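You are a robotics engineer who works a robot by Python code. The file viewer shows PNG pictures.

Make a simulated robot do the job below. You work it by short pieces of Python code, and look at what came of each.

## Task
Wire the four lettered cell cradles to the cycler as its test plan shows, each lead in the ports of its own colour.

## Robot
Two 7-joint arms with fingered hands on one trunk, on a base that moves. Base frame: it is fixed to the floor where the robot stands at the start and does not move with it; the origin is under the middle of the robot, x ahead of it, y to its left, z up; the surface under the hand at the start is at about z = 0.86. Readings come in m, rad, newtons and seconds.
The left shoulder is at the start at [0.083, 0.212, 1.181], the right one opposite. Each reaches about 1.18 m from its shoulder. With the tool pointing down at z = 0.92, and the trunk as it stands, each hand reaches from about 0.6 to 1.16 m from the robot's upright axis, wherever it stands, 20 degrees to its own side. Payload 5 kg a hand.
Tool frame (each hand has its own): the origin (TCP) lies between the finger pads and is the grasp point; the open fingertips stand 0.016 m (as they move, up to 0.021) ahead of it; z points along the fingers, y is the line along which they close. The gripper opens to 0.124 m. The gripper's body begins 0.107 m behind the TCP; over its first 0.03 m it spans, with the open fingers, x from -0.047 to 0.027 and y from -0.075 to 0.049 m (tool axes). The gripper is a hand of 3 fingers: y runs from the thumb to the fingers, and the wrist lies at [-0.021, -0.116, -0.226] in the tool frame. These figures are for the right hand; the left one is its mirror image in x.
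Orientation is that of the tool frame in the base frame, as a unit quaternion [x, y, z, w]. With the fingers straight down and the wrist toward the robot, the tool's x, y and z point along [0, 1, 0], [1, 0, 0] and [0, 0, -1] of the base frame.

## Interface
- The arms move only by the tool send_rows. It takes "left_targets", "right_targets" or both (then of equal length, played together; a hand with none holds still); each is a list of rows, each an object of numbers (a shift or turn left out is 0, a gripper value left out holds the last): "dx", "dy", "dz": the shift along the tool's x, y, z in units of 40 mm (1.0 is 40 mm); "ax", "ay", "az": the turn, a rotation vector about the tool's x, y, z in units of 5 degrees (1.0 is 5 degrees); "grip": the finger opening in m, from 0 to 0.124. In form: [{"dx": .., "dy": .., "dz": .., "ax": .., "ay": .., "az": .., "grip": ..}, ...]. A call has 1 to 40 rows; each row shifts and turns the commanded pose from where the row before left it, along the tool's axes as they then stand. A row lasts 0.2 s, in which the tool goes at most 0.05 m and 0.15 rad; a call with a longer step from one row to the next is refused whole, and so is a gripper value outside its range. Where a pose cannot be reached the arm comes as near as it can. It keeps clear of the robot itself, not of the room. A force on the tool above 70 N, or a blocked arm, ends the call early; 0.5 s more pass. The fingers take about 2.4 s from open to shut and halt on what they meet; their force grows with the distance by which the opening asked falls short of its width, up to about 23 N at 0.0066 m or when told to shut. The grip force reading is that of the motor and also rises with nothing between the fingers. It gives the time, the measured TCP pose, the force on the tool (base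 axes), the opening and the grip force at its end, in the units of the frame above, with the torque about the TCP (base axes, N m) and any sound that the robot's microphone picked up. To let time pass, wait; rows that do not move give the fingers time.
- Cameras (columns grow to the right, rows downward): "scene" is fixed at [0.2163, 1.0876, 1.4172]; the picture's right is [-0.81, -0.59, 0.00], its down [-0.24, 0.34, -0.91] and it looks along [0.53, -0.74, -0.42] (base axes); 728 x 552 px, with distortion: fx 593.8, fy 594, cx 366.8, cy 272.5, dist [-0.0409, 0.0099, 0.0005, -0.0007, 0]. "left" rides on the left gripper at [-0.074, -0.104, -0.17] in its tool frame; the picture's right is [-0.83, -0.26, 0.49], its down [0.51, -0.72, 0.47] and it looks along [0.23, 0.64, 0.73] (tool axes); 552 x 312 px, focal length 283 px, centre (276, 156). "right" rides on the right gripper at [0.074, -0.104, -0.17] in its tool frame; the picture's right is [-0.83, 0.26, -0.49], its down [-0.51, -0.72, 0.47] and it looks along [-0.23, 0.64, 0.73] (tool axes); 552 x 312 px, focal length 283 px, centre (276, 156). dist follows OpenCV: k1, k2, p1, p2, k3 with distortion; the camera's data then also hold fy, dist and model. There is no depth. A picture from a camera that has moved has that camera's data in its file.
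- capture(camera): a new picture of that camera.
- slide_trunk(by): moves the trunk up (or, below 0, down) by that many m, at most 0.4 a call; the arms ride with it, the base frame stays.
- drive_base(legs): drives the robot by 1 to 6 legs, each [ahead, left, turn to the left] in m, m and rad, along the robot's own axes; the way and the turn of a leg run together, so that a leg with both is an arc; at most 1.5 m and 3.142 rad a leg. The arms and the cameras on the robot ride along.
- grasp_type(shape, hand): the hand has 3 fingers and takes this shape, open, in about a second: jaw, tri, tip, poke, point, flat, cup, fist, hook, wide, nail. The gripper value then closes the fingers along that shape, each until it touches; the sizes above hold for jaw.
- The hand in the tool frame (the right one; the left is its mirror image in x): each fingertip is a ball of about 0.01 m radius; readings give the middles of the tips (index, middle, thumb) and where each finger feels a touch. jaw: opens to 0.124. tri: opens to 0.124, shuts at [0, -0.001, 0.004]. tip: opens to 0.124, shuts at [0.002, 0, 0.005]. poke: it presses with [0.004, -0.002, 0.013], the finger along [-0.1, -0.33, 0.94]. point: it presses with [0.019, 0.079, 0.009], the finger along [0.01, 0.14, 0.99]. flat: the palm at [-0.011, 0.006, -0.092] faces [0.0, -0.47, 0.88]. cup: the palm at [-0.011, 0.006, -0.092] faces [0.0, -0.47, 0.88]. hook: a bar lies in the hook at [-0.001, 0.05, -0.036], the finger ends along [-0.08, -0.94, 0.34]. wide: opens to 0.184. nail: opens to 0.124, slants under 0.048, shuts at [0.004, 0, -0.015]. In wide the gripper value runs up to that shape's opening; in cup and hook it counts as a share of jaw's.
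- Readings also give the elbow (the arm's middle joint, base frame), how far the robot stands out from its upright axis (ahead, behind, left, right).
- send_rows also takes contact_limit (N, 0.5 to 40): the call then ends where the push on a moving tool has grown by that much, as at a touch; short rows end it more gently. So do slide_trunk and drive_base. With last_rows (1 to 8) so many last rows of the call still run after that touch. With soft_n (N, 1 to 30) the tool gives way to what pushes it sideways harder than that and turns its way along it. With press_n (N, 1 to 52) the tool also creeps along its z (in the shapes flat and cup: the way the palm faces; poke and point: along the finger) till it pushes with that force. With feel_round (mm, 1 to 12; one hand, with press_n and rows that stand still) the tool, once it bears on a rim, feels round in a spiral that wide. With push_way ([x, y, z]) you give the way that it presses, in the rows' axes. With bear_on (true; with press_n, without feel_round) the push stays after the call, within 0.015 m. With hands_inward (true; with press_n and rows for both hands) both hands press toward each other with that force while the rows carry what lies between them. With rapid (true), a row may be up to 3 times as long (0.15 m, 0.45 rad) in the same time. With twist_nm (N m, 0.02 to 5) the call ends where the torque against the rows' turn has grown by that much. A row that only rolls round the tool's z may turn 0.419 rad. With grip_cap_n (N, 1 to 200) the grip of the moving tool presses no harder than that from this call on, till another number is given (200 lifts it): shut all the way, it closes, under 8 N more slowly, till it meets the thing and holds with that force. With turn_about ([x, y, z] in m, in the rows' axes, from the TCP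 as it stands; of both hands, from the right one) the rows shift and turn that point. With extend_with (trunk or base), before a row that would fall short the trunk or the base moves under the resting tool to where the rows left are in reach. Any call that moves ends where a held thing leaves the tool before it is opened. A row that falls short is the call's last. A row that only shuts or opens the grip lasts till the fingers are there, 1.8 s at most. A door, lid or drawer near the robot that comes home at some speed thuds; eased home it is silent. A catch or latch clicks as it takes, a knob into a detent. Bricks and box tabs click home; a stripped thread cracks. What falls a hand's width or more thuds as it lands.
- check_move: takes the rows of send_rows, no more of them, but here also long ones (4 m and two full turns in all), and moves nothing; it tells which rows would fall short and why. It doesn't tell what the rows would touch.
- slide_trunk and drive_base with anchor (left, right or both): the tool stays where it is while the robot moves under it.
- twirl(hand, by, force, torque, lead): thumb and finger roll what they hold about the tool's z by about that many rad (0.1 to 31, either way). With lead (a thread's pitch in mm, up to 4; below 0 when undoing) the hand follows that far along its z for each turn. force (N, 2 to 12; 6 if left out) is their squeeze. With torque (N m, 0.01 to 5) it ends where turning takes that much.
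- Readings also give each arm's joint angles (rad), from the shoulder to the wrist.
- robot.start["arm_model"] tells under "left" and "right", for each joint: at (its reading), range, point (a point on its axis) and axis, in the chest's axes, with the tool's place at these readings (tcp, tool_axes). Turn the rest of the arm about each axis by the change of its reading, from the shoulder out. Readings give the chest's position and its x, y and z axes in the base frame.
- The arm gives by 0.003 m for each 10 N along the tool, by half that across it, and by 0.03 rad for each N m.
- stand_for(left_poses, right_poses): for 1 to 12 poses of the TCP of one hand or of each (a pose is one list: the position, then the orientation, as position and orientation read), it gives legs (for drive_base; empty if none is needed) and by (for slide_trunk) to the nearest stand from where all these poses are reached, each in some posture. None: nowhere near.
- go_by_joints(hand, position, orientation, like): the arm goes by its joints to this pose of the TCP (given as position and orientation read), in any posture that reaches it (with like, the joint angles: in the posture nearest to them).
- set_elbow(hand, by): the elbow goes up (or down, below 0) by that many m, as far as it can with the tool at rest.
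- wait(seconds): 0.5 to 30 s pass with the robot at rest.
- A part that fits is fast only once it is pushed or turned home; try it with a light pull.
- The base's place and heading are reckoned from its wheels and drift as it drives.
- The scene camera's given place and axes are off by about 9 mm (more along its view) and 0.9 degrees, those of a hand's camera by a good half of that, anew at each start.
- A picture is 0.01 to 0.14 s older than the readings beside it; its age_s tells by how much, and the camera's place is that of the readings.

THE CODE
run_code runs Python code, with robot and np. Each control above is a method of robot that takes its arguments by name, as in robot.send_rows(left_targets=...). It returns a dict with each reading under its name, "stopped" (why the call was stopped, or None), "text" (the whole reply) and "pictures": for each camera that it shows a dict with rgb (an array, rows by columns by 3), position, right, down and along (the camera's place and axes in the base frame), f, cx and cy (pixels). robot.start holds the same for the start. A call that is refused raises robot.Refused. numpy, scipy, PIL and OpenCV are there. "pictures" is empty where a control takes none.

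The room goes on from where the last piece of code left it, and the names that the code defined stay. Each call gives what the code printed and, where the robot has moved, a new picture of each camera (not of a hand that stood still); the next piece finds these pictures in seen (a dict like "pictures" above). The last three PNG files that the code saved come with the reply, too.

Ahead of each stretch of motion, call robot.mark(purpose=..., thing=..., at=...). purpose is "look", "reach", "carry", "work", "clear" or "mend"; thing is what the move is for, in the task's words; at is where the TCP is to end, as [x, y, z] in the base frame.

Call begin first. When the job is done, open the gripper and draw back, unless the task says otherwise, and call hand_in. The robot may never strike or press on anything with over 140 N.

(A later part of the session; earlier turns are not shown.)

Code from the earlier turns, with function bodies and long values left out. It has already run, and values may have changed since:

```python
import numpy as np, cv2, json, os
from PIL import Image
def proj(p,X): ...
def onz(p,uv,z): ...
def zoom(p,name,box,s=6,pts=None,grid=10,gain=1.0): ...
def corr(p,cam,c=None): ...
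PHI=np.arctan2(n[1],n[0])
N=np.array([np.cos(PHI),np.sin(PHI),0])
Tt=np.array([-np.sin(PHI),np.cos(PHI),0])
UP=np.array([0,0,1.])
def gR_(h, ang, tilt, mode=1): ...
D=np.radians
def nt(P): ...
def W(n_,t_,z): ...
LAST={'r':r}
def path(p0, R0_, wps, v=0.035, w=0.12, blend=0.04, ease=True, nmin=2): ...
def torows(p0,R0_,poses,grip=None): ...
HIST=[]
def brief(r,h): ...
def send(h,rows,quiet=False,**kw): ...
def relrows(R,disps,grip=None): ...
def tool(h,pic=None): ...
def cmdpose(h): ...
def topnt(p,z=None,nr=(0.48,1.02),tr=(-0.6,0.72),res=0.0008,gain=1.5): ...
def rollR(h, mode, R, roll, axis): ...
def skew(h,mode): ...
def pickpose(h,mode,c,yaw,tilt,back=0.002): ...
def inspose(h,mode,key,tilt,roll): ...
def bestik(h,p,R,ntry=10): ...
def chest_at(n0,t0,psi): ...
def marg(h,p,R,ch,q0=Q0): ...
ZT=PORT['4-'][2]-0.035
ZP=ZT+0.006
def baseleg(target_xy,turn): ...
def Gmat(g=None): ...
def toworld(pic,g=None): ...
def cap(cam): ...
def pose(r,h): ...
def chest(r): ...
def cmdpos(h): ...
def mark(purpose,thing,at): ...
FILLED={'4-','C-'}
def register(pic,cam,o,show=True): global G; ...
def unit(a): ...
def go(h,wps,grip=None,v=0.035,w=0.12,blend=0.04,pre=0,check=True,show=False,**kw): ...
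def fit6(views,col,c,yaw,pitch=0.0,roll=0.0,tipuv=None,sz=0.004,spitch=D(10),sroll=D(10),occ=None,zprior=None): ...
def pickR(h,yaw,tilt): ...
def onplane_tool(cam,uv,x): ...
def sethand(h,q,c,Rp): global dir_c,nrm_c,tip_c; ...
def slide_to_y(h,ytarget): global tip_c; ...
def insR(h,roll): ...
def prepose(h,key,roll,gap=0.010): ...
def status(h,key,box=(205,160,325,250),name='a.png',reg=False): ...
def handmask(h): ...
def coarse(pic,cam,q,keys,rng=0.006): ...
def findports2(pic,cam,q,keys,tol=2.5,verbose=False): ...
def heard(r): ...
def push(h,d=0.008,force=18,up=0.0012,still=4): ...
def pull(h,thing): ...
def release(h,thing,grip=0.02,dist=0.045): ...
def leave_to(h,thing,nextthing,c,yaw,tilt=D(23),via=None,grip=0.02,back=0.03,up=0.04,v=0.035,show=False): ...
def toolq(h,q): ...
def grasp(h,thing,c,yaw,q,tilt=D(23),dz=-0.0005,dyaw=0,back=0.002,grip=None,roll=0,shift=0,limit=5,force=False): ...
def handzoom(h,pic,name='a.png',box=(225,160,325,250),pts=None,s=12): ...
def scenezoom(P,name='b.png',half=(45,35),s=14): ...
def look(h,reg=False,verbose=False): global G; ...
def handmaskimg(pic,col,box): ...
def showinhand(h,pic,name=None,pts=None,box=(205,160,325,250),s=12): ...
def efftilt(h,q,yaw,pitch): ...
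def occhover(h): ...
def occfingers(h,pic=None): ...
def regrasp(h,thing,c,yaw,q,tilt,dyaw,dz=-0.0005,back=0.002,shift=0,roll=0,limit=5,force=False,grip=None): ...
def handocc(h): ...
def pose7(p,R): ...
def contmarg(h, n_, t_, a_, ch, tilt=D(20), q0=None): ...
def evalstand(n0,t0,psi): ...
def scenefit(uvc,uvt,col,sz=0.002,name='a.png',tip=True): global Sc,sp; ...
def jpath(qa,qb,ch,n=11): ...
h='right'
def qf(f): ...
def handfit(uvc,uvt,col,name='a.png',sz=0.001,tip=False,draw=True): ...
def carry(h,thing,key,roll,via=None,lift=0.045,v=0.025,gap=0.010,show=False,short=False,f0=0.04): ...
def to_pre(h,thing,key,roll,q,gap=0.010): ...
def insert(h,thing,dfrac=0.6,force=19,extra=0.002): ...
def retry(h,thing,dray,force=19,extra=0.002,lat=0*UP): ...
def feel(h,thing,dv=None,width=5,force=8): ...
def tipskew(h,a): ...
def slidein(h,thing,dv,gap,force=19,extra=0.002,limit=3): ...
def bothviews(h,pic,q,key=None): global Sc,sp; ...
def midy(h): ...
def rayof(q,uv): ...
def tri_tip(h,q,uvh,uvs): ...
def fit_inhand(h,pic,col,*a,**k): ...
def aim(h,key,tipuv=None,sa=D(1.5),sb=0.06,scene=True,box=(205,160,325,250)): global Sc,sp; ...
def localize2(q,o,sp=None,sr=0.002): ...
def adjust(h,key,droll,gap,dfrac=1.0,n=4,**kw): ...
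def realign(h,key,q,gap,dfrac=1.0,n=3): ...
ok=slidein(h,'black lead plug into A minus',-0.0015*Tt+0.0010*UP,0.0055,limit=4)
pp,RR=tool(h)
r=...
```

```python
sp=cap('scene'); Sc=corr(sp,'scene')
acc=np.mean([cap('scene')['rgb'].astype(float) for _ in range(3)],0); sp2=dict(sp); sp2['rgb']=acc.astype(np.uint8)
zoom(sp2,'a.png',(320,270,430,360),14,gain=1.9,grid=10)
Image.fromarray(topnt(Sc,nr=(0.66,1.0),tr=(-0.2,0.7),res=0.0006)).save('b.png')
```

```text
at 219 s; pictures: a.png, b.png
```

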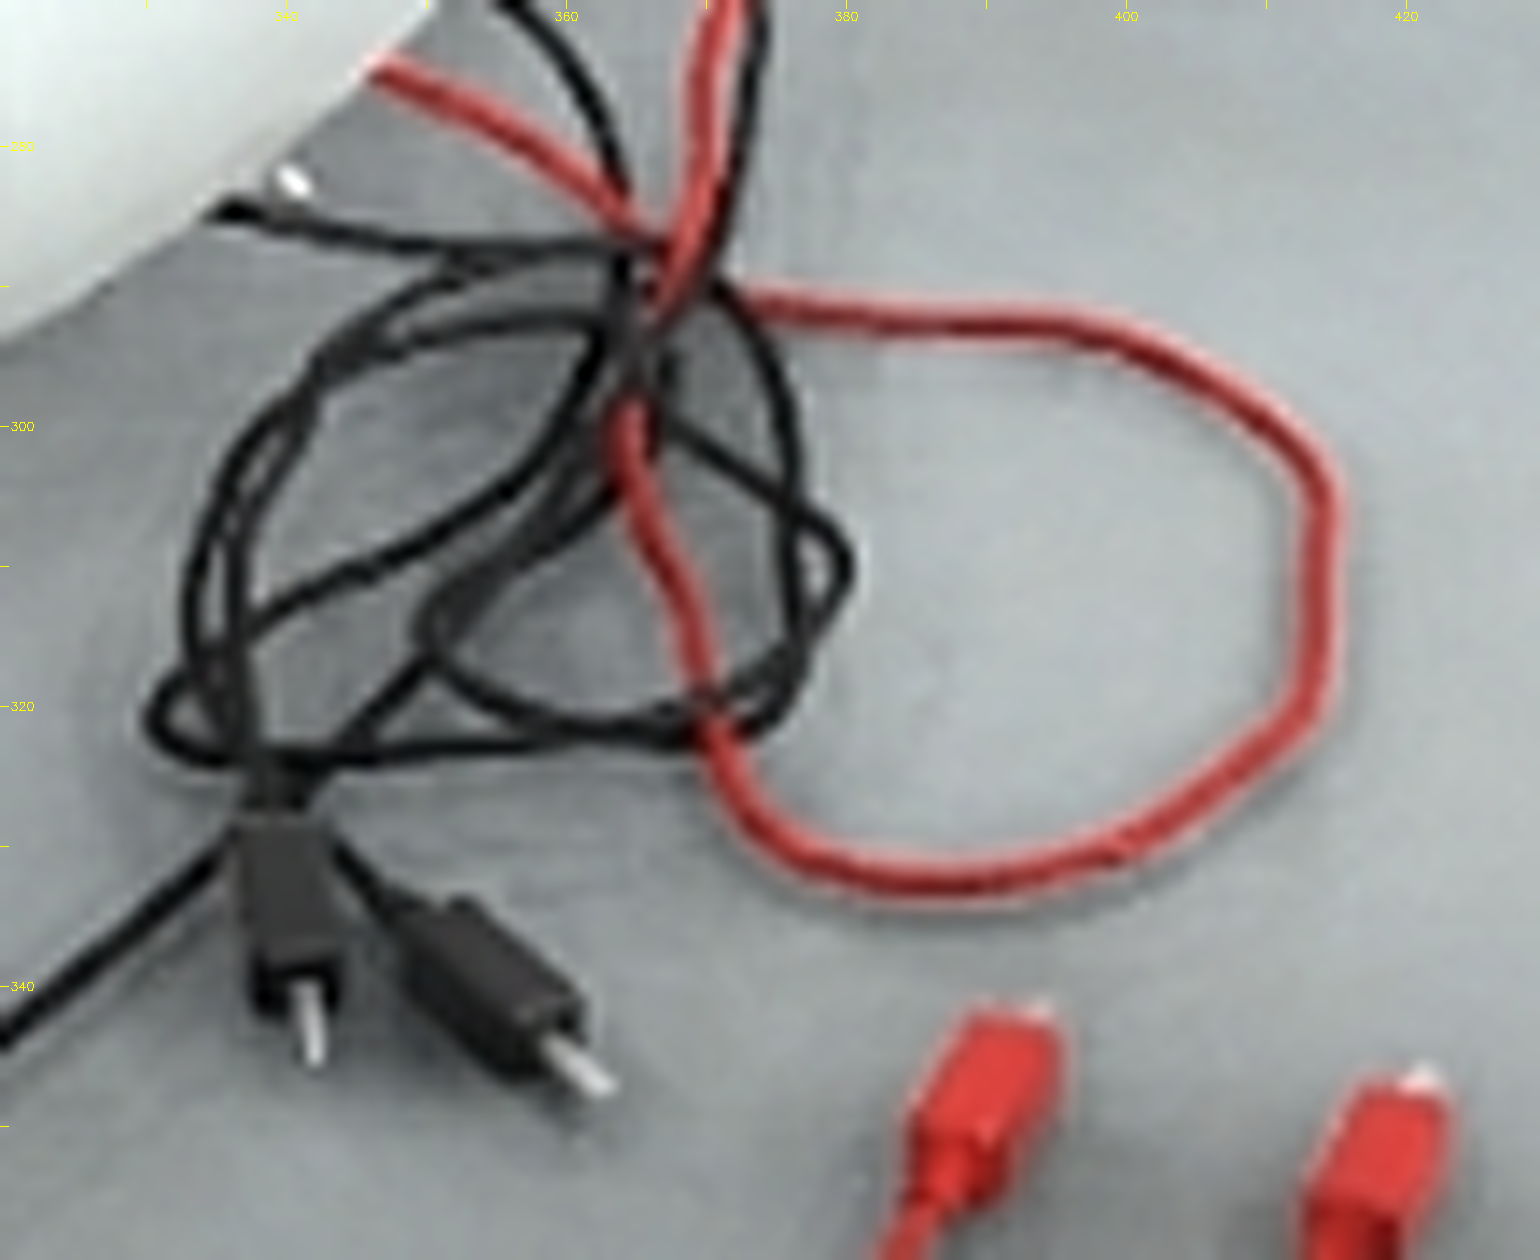

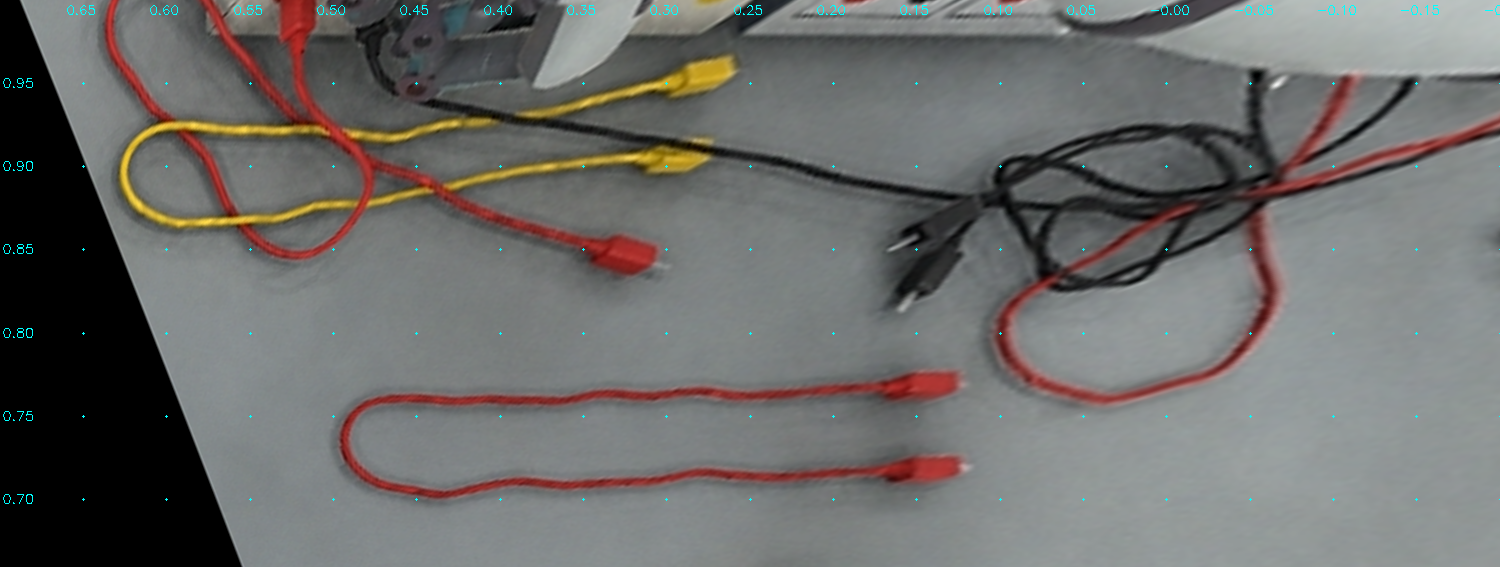

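```python
p0,R0_=cmdpose(h); a=p0+0.001*N; b=a-0.05*R0_[:,2]-0.005*N
Rpk=rollR(h,1,gR_(h,PHI,D(33)),D(0),N)
POKE=np.array([0.004,-0.002,0.004])
pv=W(0.83,0.33,0.935)-Rpk@POKE
ps=[(a,R0_)]*2+path(a,R0_,[(b,R0_),(pv,Rpk)],v=0.035,w=0.135,blend=0.03)
rows=torows(p0,R0_,ps,[0.02]+[None]*(len(ps)-1)); print(robot.check_move(right_targets=rows)['text'][:60])
mark('clear','black lead plug in A minus',pv)
r=send(h,rows)
mark('reach','yellow lead under the black cord',W(0.868,0.32,0.872))
r=robot.grasp_type(shape='poke',hand=h); LAST['r']=r; HIST.append(r); brief(r,h)
pic,q=look(h); sp=cap('scene'); Sc=corr(sp,'scene')
zoom(pic,'a.png',(100,20,400,312),4,gain=1.5); zoom(sp,'b.png',(110,340,350,500),6,gain=1.5);
```

```text
every row is in reach
right fingertips at the last pose, as 
t 222.3 stop: None | ntz [0.8249 0.3285 0.9374] F ntz [-0.2  0.2  0.1] M [-0.03, -0.05, 0.02] w 0.0209 gf 0.1
   q [2.442, 0.424, -2.07, 2.115, -1.99, 1.799, 0.208] elbow [0.62 0.04 1.31] tips [[0.0053, 0.0197, -0.0151], [-0.0136, -0.0039, -0.0571], [0.0025, -0.0206, -0.0164]]
   > right joints allow a turn about the tool's z of: [3.491, -1.396]
t 223.9 stop: None | ntz [0.8249 0.3291 0.9374] F ntz [ 0.7 -0.1  0.8] M [-0.04, -0.03, 0.02] w 0.0 gf 0.0
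   q [2.44, 0.422, -2.068, 2.114, -1.988, 1.799, 0.208] elbow [0.62 0.04 1.31] tips [[0.0035, 0.0089, 0.0056], [-0.0128, -0.0041, -0.0509], [0.0151, -0.0009, -0.0445]]
ports ['B+', 'B-', 'BT', 'T1', '1+', '1-', '2+', '2-', '3+'] cam corr ntz [ 0.1 -0.   0.7] rot [-0.4 -0.3 -0.4] rms 0.04
at 224 s; pictures: scene, right, a.png, b.png
```

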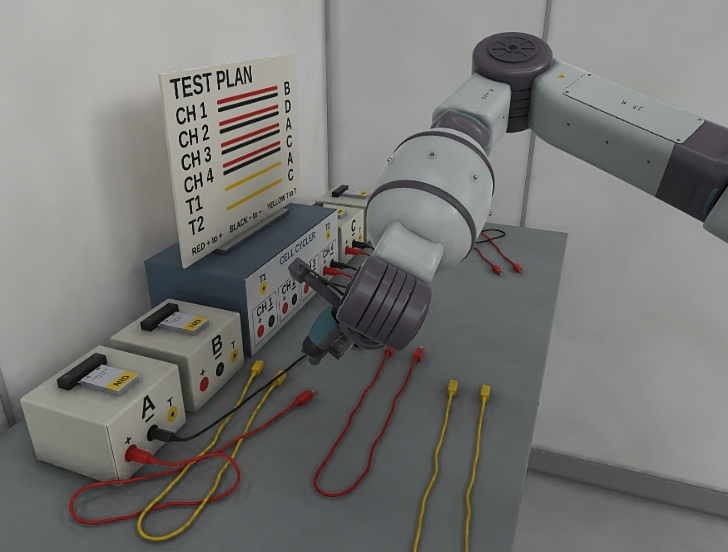

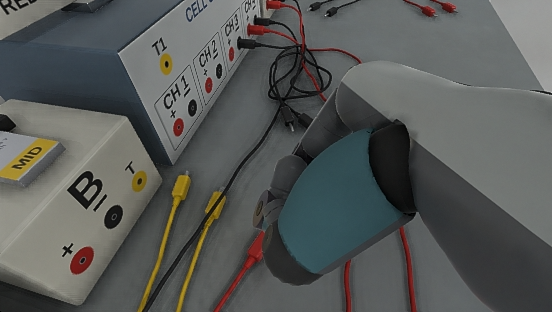

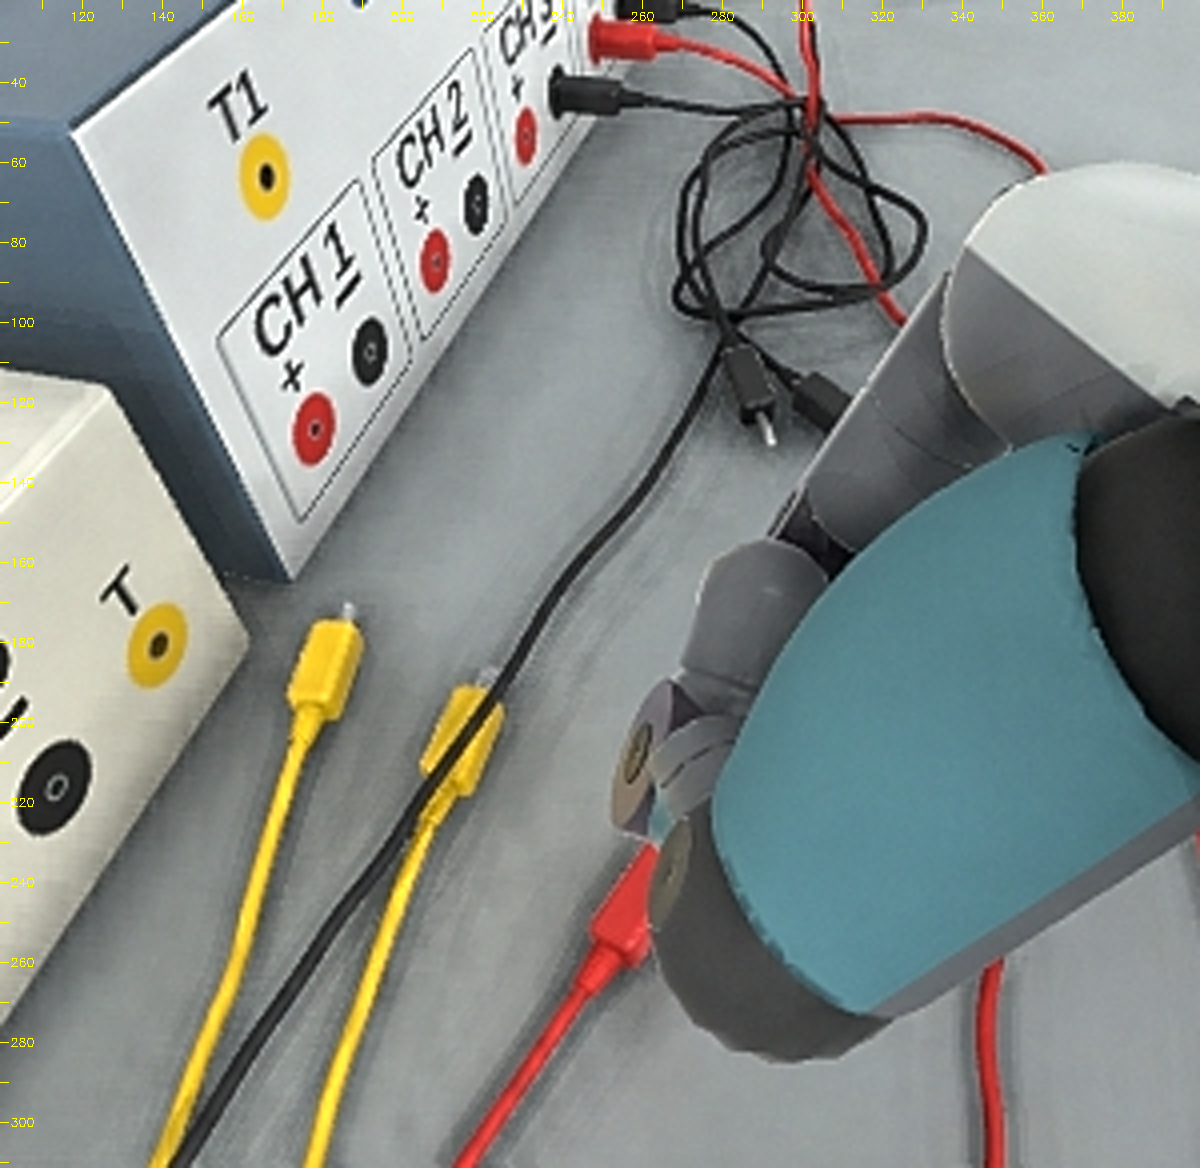

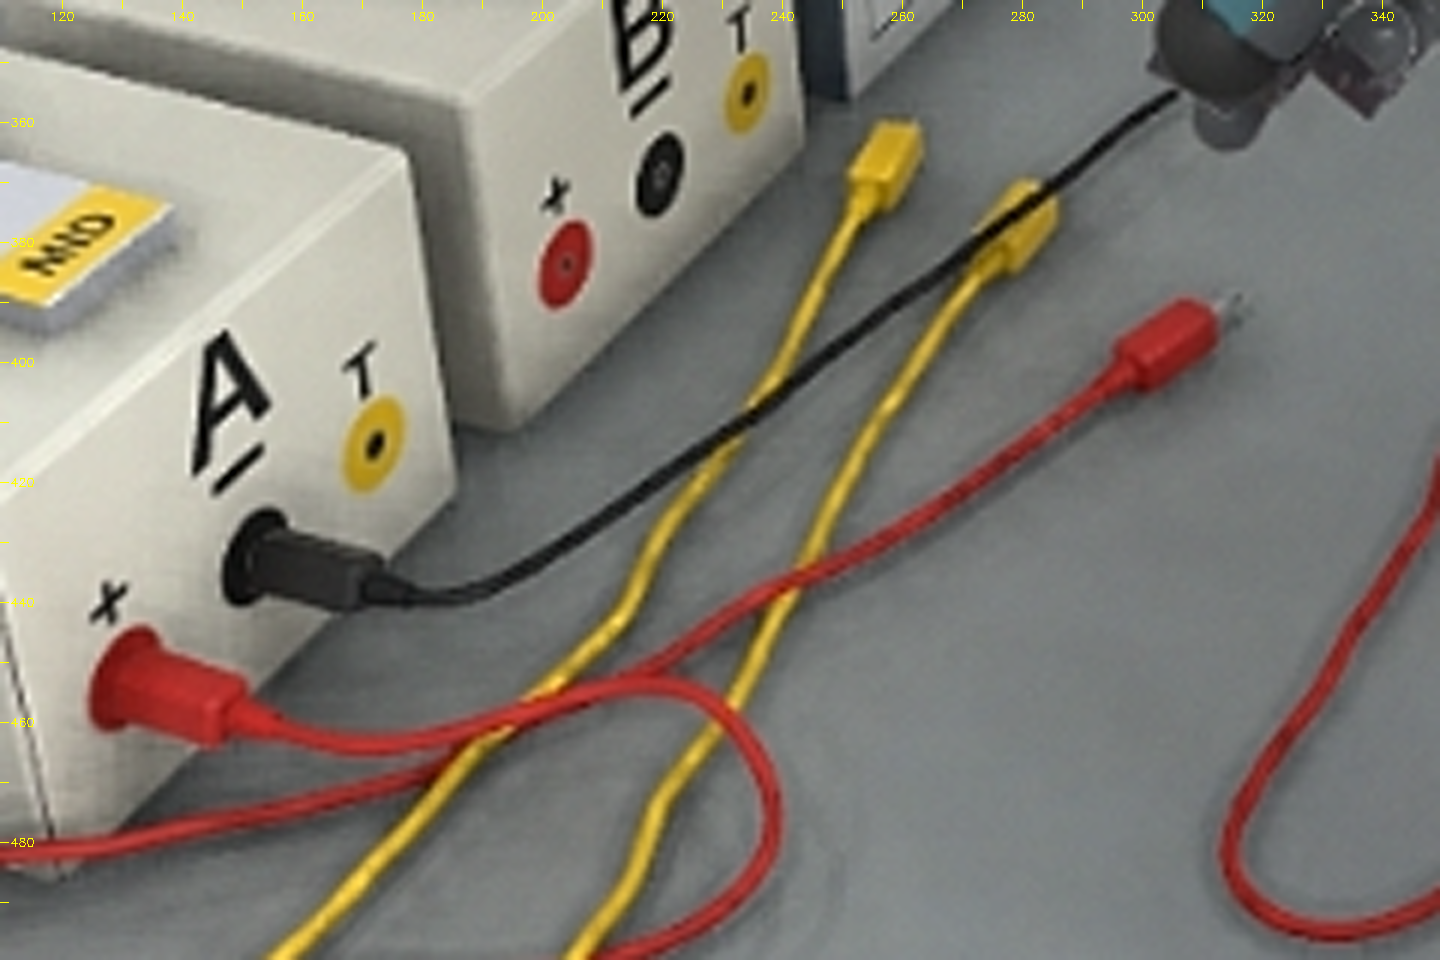

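```python
def curve_h(uvs_h,uvs_s):
    # height of a cord: intersect the hand rays with the scene curve's surface
    out=[]
    cs=np.array(uvs_s,float)
    for uv in uvs_h:
        best=None
        for hh in np.arange(0.002,0.05,0.0005):
            P=np.array(onz(q,uv,ZT+hh)).reshape(3); u,v=proj(Sc,P)[0]
            d=abs(np.interp(u,cs[:,0],cs[:,1])-v)
            if best is None or d<best[0]: best=(d,hh,nt(P).round(3))
        out.append(best); print(uv,np.round(best[0],2),round(best[1]*1000,1),best[2])
def ridge(pic,pts,axis,r=4):
    g=pic['rgb'].astype(float).mean(2); o=[]
    for u,v in pts:
        u,v=int(round(u)),int(round(v))
        if axis==0: s=g[v,u-r:u+r+1]; w=np.clip(np.minimum(s[0],s[-1])*0.75-s,0,None); o.append((u-r+(w@np.arange(2*r+1))/w.sum(),v))
        else: s=g[v-r:v+r+1,u]; w=np.clip(np.minimum(s[0],s[-1])*0.75-s,0,None); o.append((u,v-r+(w@np.arange(2*r+1))/w.sum()))
    return o
cs=ridge(sp,[(200,434),(210,427),(220,420),(245,402),(255,394),(262,389),(290,367),(298,360)],1,r=5)
curve_h(ridge(pic,[(152,300),(180,256),(190,241),(229,185),(241,166)],0,r=6),cs)
cY1a,yY1a,_,_=fit6([(pic,q),(sp,Sc)],'y',np.array(onz(q,(181,187),ZP)).reshape(3),PHI-D(80),sz=0.002)
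cR1a,yR1a,_,_=fit6([(sp,Sc)],'r',np.array(onz(Sc,(304,397),ZP)).reshape(3),PHI-D(105),sz=0.001)
cY1b=np.array(onz(q,(215,205),ZP)).reshape(3); print(nt(cY1b))
pp,RR=toolq(h,q); F=np.array(LAST['r']['right_fingertips']); P=np.vstack([F,[0.004,-0.002,0.013]])@RR.T+pp
zoom(sp,'b.png',(285,320,365,380),14,gain=1.6,pts=proj(Sc,P)); print(nt(P[0]),nt(P[3]))
```

```text
(np.float64(150.61550151975683), 300) 0.05 24.0 [0.913 0.399 0.885]
(np.float64(179.17965169569203), 256) 0.06 19.0 [0.91 0.36 0.88]
(np.float64(189.51), 241) 0.04 16.5 [0.908 0.344 0.878]
(np.float64(228.4360465116279), 185) 0.05 13.0 [0.898 0.274 0.874]
(np.float64(239.65271493212668), 166) 0.0 8.5 [0.897 0.242 0.87 ]
plug ntz [0.9527 0.2839 0.867 ] h mm 5.7 yaw/pitch/roll [-83.3  10.5  -3.9] tip h 10.8 cost 8.4
plug ntz [0.8458 0.329  0.8674] h mm 6.2 yaw/pitch/roll [-109.1    2.    -2.5] tip h 7.1 cost 0.7
[0.9054 0.297  0.8673]
[0.8295 0.3194 0.935 ] [0.834  0.3303 0.929 ]
at 224 s; pictures: b.png
```

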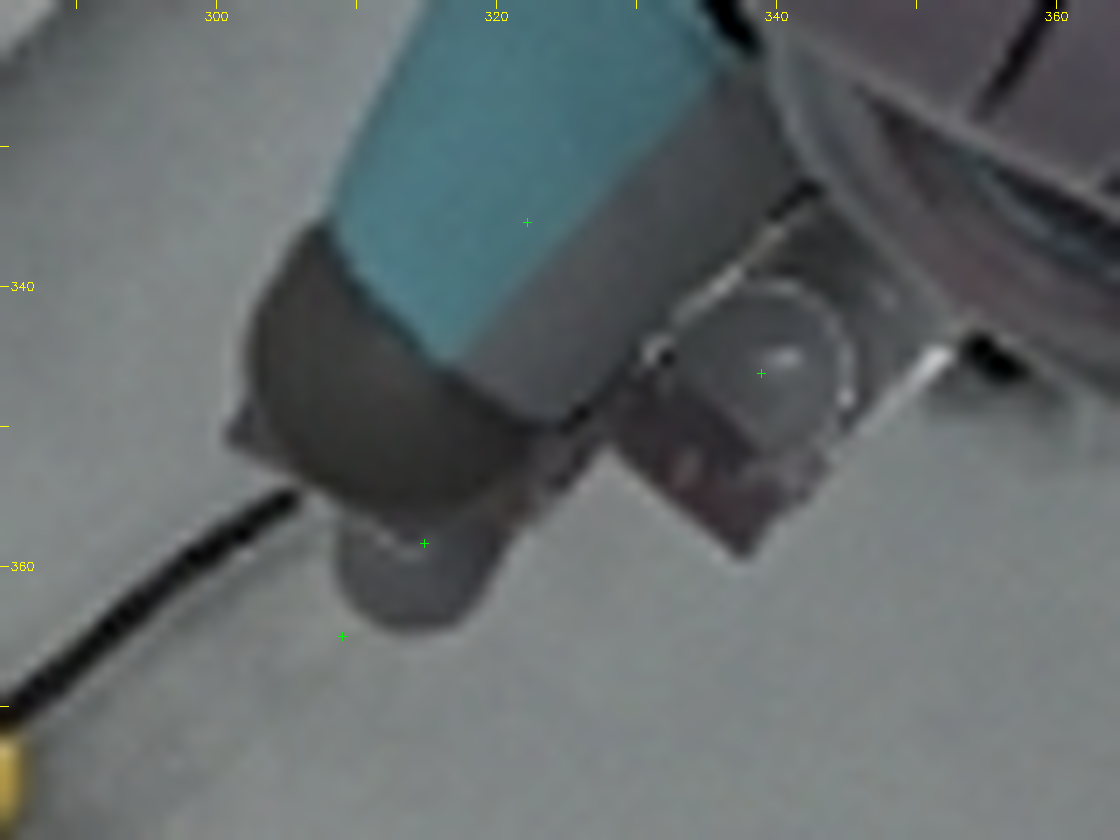

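```python
BALL=np.array([0.0035,0.0089,0.0056])
for uv in ((337.5,359.5),(301,351),(328,352)):
    a,d=rayof(Sc,uv); at,dt=RR.T@(a-pp),RR.T@d
    for ax,val in ((0,-0.024),(0,-0.002),(1,0.005),(1,0.02),(1,-0.035)):
        s=(val-at[ax])/dt[ax]; P=at+s*dt
        print(uv,(P*1000).round(0),[round(float(-(P-BALL)@np.array([-np.sin(D(t_)),0,np.cos(D(t_))]))*1000+9.5) for t_ in (15,22,28,33)])
```

```text
(337.5, 359.5) [-24.  40.   6.] [2, -2, -4, -6]
(337.5, 359.5) [   -2. -1044.  -898.] [881, 845, 804, 764]
(337.5, 359.5) [-23.   5. -23.] [30, 26, 22, 19]
(337.5, 359.5) [-24.  20. -11.] [18, 14, 11, 8]
(337.5, 359.5) [-22. -35. -56.] [63, 57, 52, 47]
(301, 351) [ -24. -921. -807.] [788, 753, 714, 676]
(301, 351) [  -2. -514. -449.] [447, 429, 408, 388]
(301, 351) [26.  5.  8.] [13, 16, 18, 20]
(301, 351) [27. 20. 21.] [0, 4, 7, 9]
(301, 351) [ 24. -35. -27.] [46, 48, 48, 48]
(328, 352) [  -24. -3042. -2564.] [2484, 2382, 2265, 2150]
(328, 352) [ -2. 656. 520.] [-489, -470, -447, -425]
(328, 352) [ -6.   5. -23.] [34, 32, 30, 28]
(328, 352) [ -6.  20. -10.] [22, 21, 19, 18]
(328, 352) [ -6. -35. -56.] [67, 63, 59, 56]
at 224 s; pictures: none, as the robot has not moved
```

```python
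Rk=gR_(h,PHI,D(22))
def ball(n_,t_,hmm,R=None):
    R=Rk if R is None else R
    return (W(n_,t_,ZT+hmm/1000)-R@BALL,R)
pic,q=look(h); p0,R0_=toolq(h,q)
segs=[([ball(0.866,0.334,35),ball(0.868,0.334,10.5)],0.018),
      ([ball(0.816,0.342,10.5)],0.011),
      ([ball(0.86,0.368,18),ball(0.885,0.372,15),ball(0.917,0.370,15),ball(0.920,0.350,10.5),ball(0.926,0.303,10.5)],0.015),
      ([ball(0.863,0.306,10.5)],0.011)]
def chain(p0,R0_,segs,blend=0.012):
    ps=[]; a,Ra=p0,R0_
    for wps,v in segs:
        ps+=path(a,Ra,wps,v=v,w=0.12,blend=blend,ease=False)+[wps[-1]]; a,Ra=wps[-1]
    return ps
ps=chain(p0,R0_,segs); print(len(ps)); rows=torows(p0,R0_,ps)
print(robot.check_move(right_targets=rows)['text'][:50])
n1=len(chain(p0,R0_,segs[:2]))
mark('work','red lead plug, pushed aside',segs[1][0][-1][0])
r=send(h,rows[:n1])
pic,q=look(h); sp=cap('scene'); zoom(pic,'a.png',(100,60,400,312),4,gain=1.5); zoom(sp,'b.png',(180,340,380,480),7,gain=1.5);
```

```text
ports ['B+', 'B-', 'BT', 'T1', '1+', '1-', '2+', '2-', '3+'] cam corr ntz [ 0.1 -0.   0.6] rot [-0.4 -0.3 -0.4] rms 0.04
32
every row is in reach
right fingertips at the last
t 226.5 stop: None | ntz [0.8113 0.3504 0.8744] F ntz [ 0.1 -1.   0.9] M [0.02, -0.02, 0.02] w 0.0 gf 0.0
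   q [2.354, 0.368, -2.066, 2.018, -1.89, 1.761, 0.115] elbow [0.64 0.06 1.27] tips [[0.0048, 0.0014, 0.004], [-0.0131, -0.0057, -0.0574], [0.0088, -0.004, -0.0498]]
   > right_touch: [[-0.0048, 0.003, 0.0036], -, -]
   > right joints allow a turn about the tool's z of: [3.491, -1.571]
ports ['B-', 'BT', '1+', '1-'] cam corr ntz [-0.3 -0.1  1. ] rot [-1.  -0.3  0.1] rms 0.06
at 227 s; pictures: scene, right, a.png, b.png
```

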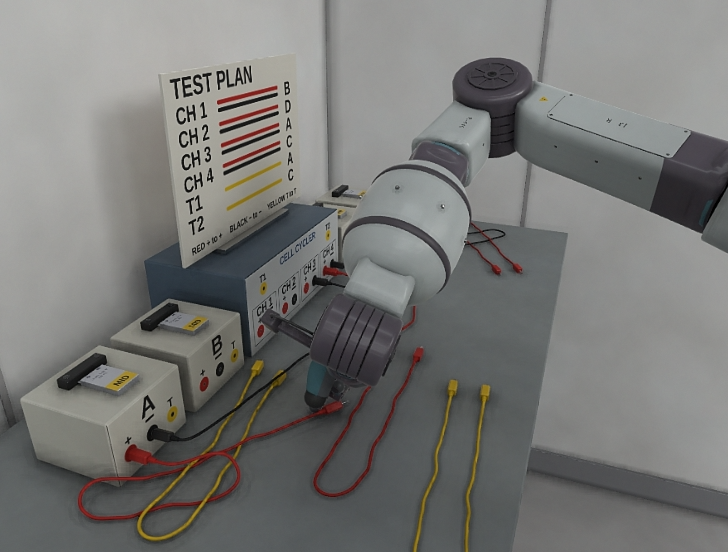

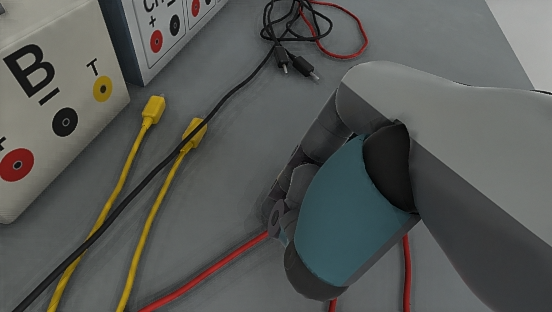

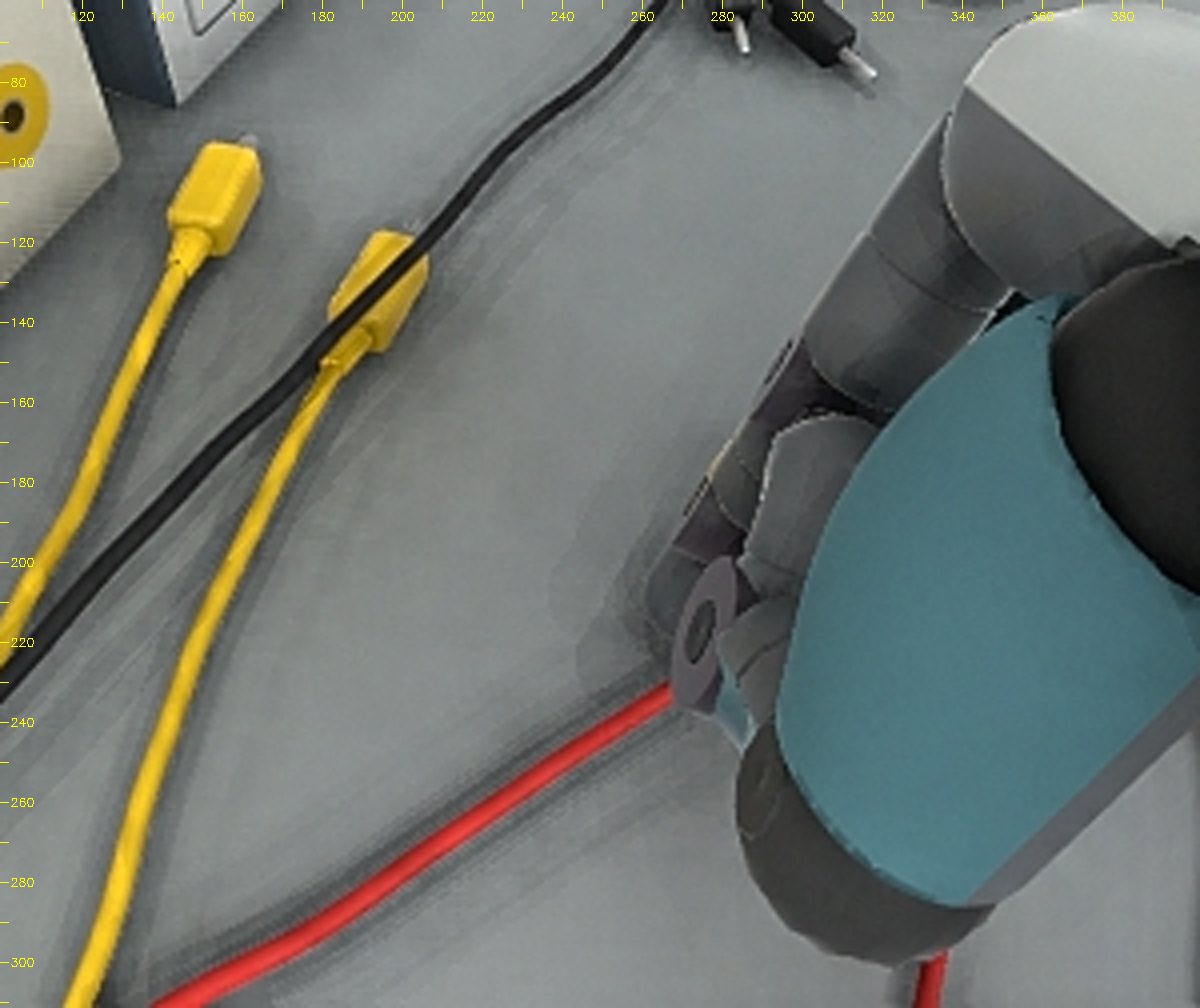

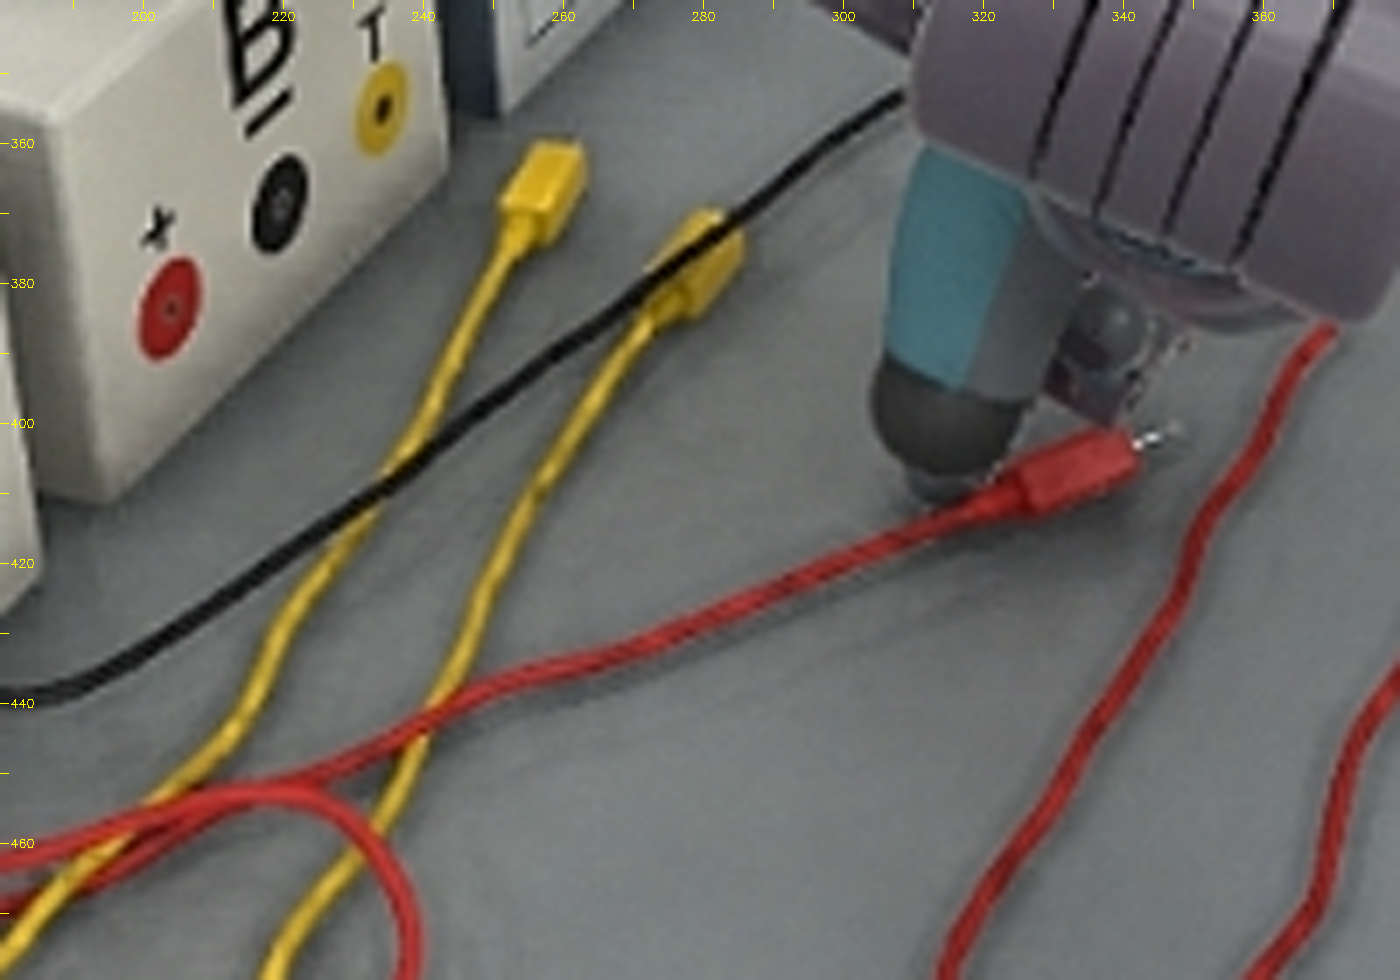

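```python
BALL=np.array(LAST['r']['right_fingertips'][0]); p0,R0_=toolq(h,q); print(nt(p0+R0_@BALL),ZT)
segs=[([ball(0.86,0.366,17),ball(0.885,0.372,14.5),ball(0.917,0.370,14.5),ball(0.920,0.350,10.5),ball(0.926,0.300,10.5)],0.015),
      ([ball(0.861,0.301,10.5)],0.011)]
ps=chain(p0,R0_,segs)
mark('work','yellow lead, raked out from under the black cord',segs[1][0][-1][0])
r=send(h,torows(p0,R0_,ps))
pic,q=look(h); sp=cap('scene'); zoom(pic,'a.png',(100,60,400,312),4,gain=1.5); zoom(sp,'b.png',(180,340,380,480),7,gain=1.5);
```

```text
[0.8179 0.3485 0.8721] 0.8612801633781657
t 231.2 stop: None | ntz [0.854  0.3047 0.8735] F ntz [-0.2 -0.5  0.5] M [-0.01, 0.03, 0.01] w 0.0 gf 0.0
   q [2.36, 0.44, -2.096, 1.951, -1.946, 1.703, -0.009] elbow [0.62 0.04 1.27] tips [[0.0045, 0.0024, 0.0037], [-0.0131, -0.0057, -0.0574], [0.0088, -0.004, -0.0498]]
   > right joints allow a turn about the tool's z of: [3.491, -1.396]
ports ['B-', 'BT', '1+', '1-', '2+', '2-'] cam corr ntz [-0.5  0.7  0.2] rot [-0.8 -0.   0.6] rms 0.06
at 231 s; pictures: scene, right, a.png, b.png
```

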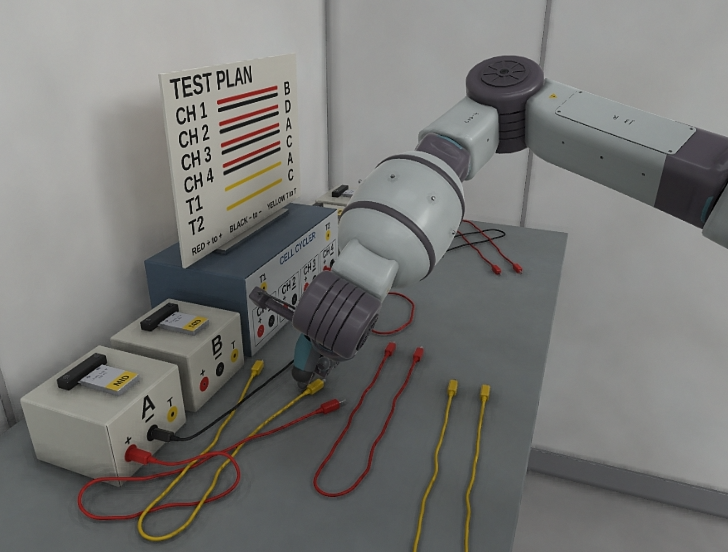

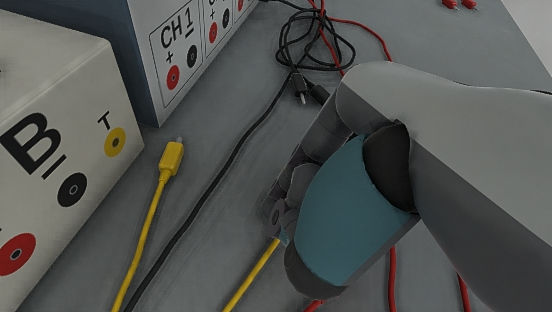

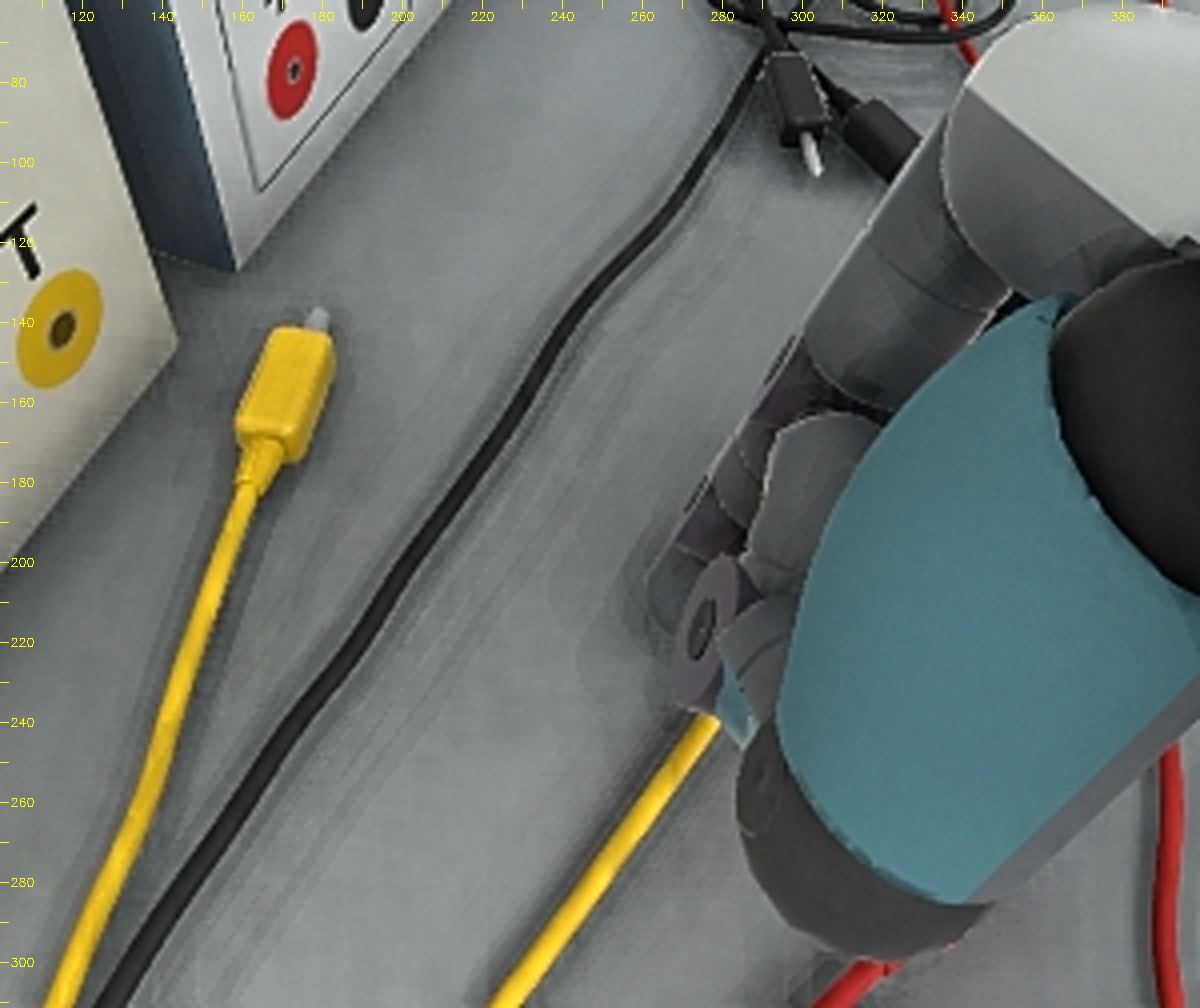

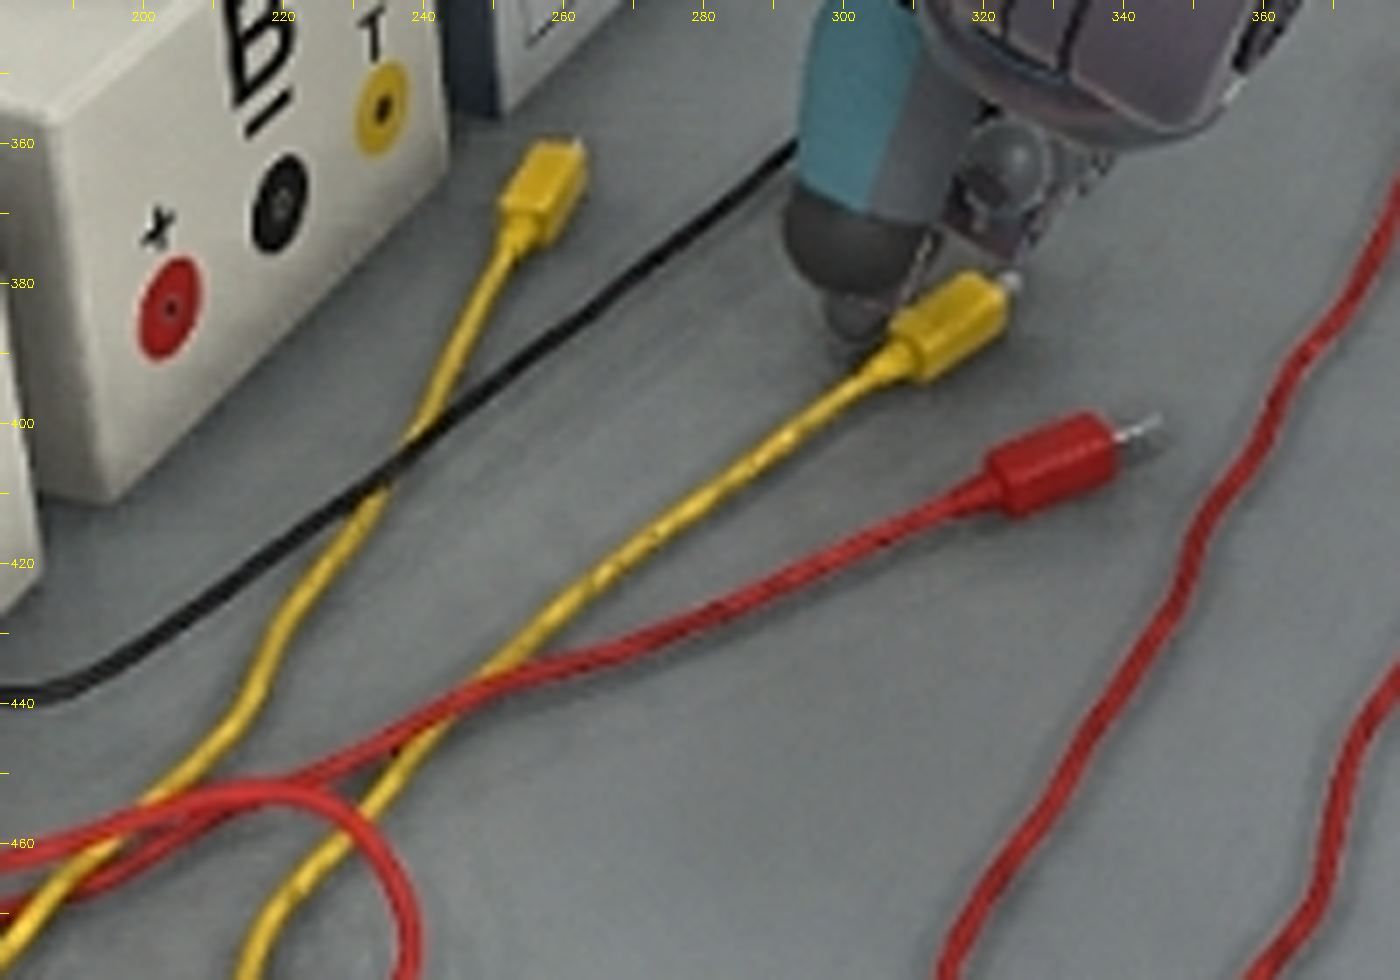

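```python
BALL=np.array([0.0046,0.002,0.0038]); p0,R0_=toolq(h,q)
segs=[([ball(0.844,0.303,10.5)],0.01),
      ([ball(0.875,0.335,17),ball(0.893,0.398,14.5),ball(0.948,0.392,14.5),ball(0.960,0.345,11),ball(0.9640,0.296,10.5)],0.016),
      ([ball(0.899,0.294,10.5)],0.011)]
ps=chain(p0,R0_,segs); rows=torows(p0,R0_,ps); print(len(rows),robot.check_move(right_targets=rows)['text'][:30])
n1=len(chain(p0,R0_,segs[:2]))
mark('work','yellow lead, raked out from under the black cord',segs[2][0][-1][0])
r=send(h,rows[:n1])
if np.linalg.norm(r['right_force'])<6: r=send(h,rows[n1:])
pic,q=look(h); sp=cap('scene'); zoom(pic,'a.png',(100,60,400,312),4,gain=1.5); zoom(sp,'b.png',(180,340,380,480),7,gain=1.5)
for uv in ((183,268),(161,74)):
    a,d=rayof(Sc,uv)
    print([nt(a+d*(n_-a@N)/(d@N)).round(3) for n_ in (1.06,1.08,1.10)])
```

```text
28 every row is in reach
right fi
t 235.9 stop: None | ntz [0.9606 0.2997 0.875 ] F ntz [-1.   2.  -0.9] M [-0.03, 0.0, 0.0] w 0.0 gf 0.0
   q [2.33, 0.37, -2.093, 1.662, -1.962, 1.614, -0.209] elbow [0.64 0.06 1.26] tips [[0.0051, 0.0014, 0.004], [-0.0131, -0.0057, -0.0574], [0.008, -0.0054, -0.0499]]
   > right joints allow a turn about the tool's z of: [3.665, -2.618]
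t 237.7 stop: None | ntz [0.8938 0.295  0.8745] F ntz [-0.8 -0.4  0.6] M [0.01, -0.03, -0.02] w 0.0 gf 0.1
   q [2.347, 0.433, -2.094, 1.854, -1.97, 1.672, -0.091] elbow [0.63 0.04 1.27] tips [[0.0051, 0.0014, 0.004], [-0.0131, -0.0057, -0.0574], [0.0088, -0.0044, -0.0502]]
   > right joints allow a turn about the tool's z of: [3.665, -1.571]
ports ['B-', 'BT', '1+', '1-', '2+', '2-', '3+'] cam corr ntz [-1.8 -0.   0.3] rot [0.4 0.  0.1] rms 0.1
[array([1.06 , 0.301, 1.035]), array([1.08 , 0.277, 1.022]), array([1.1  , 0.252, 1.008])]
[array([1.06 , 0.296, 1.323]), array([1.08 , 0.271, 1.32 ]), array([1.1  , 0.246, 1.317])]
at 238 s; pictures: scene, right, a.png, b.png
```

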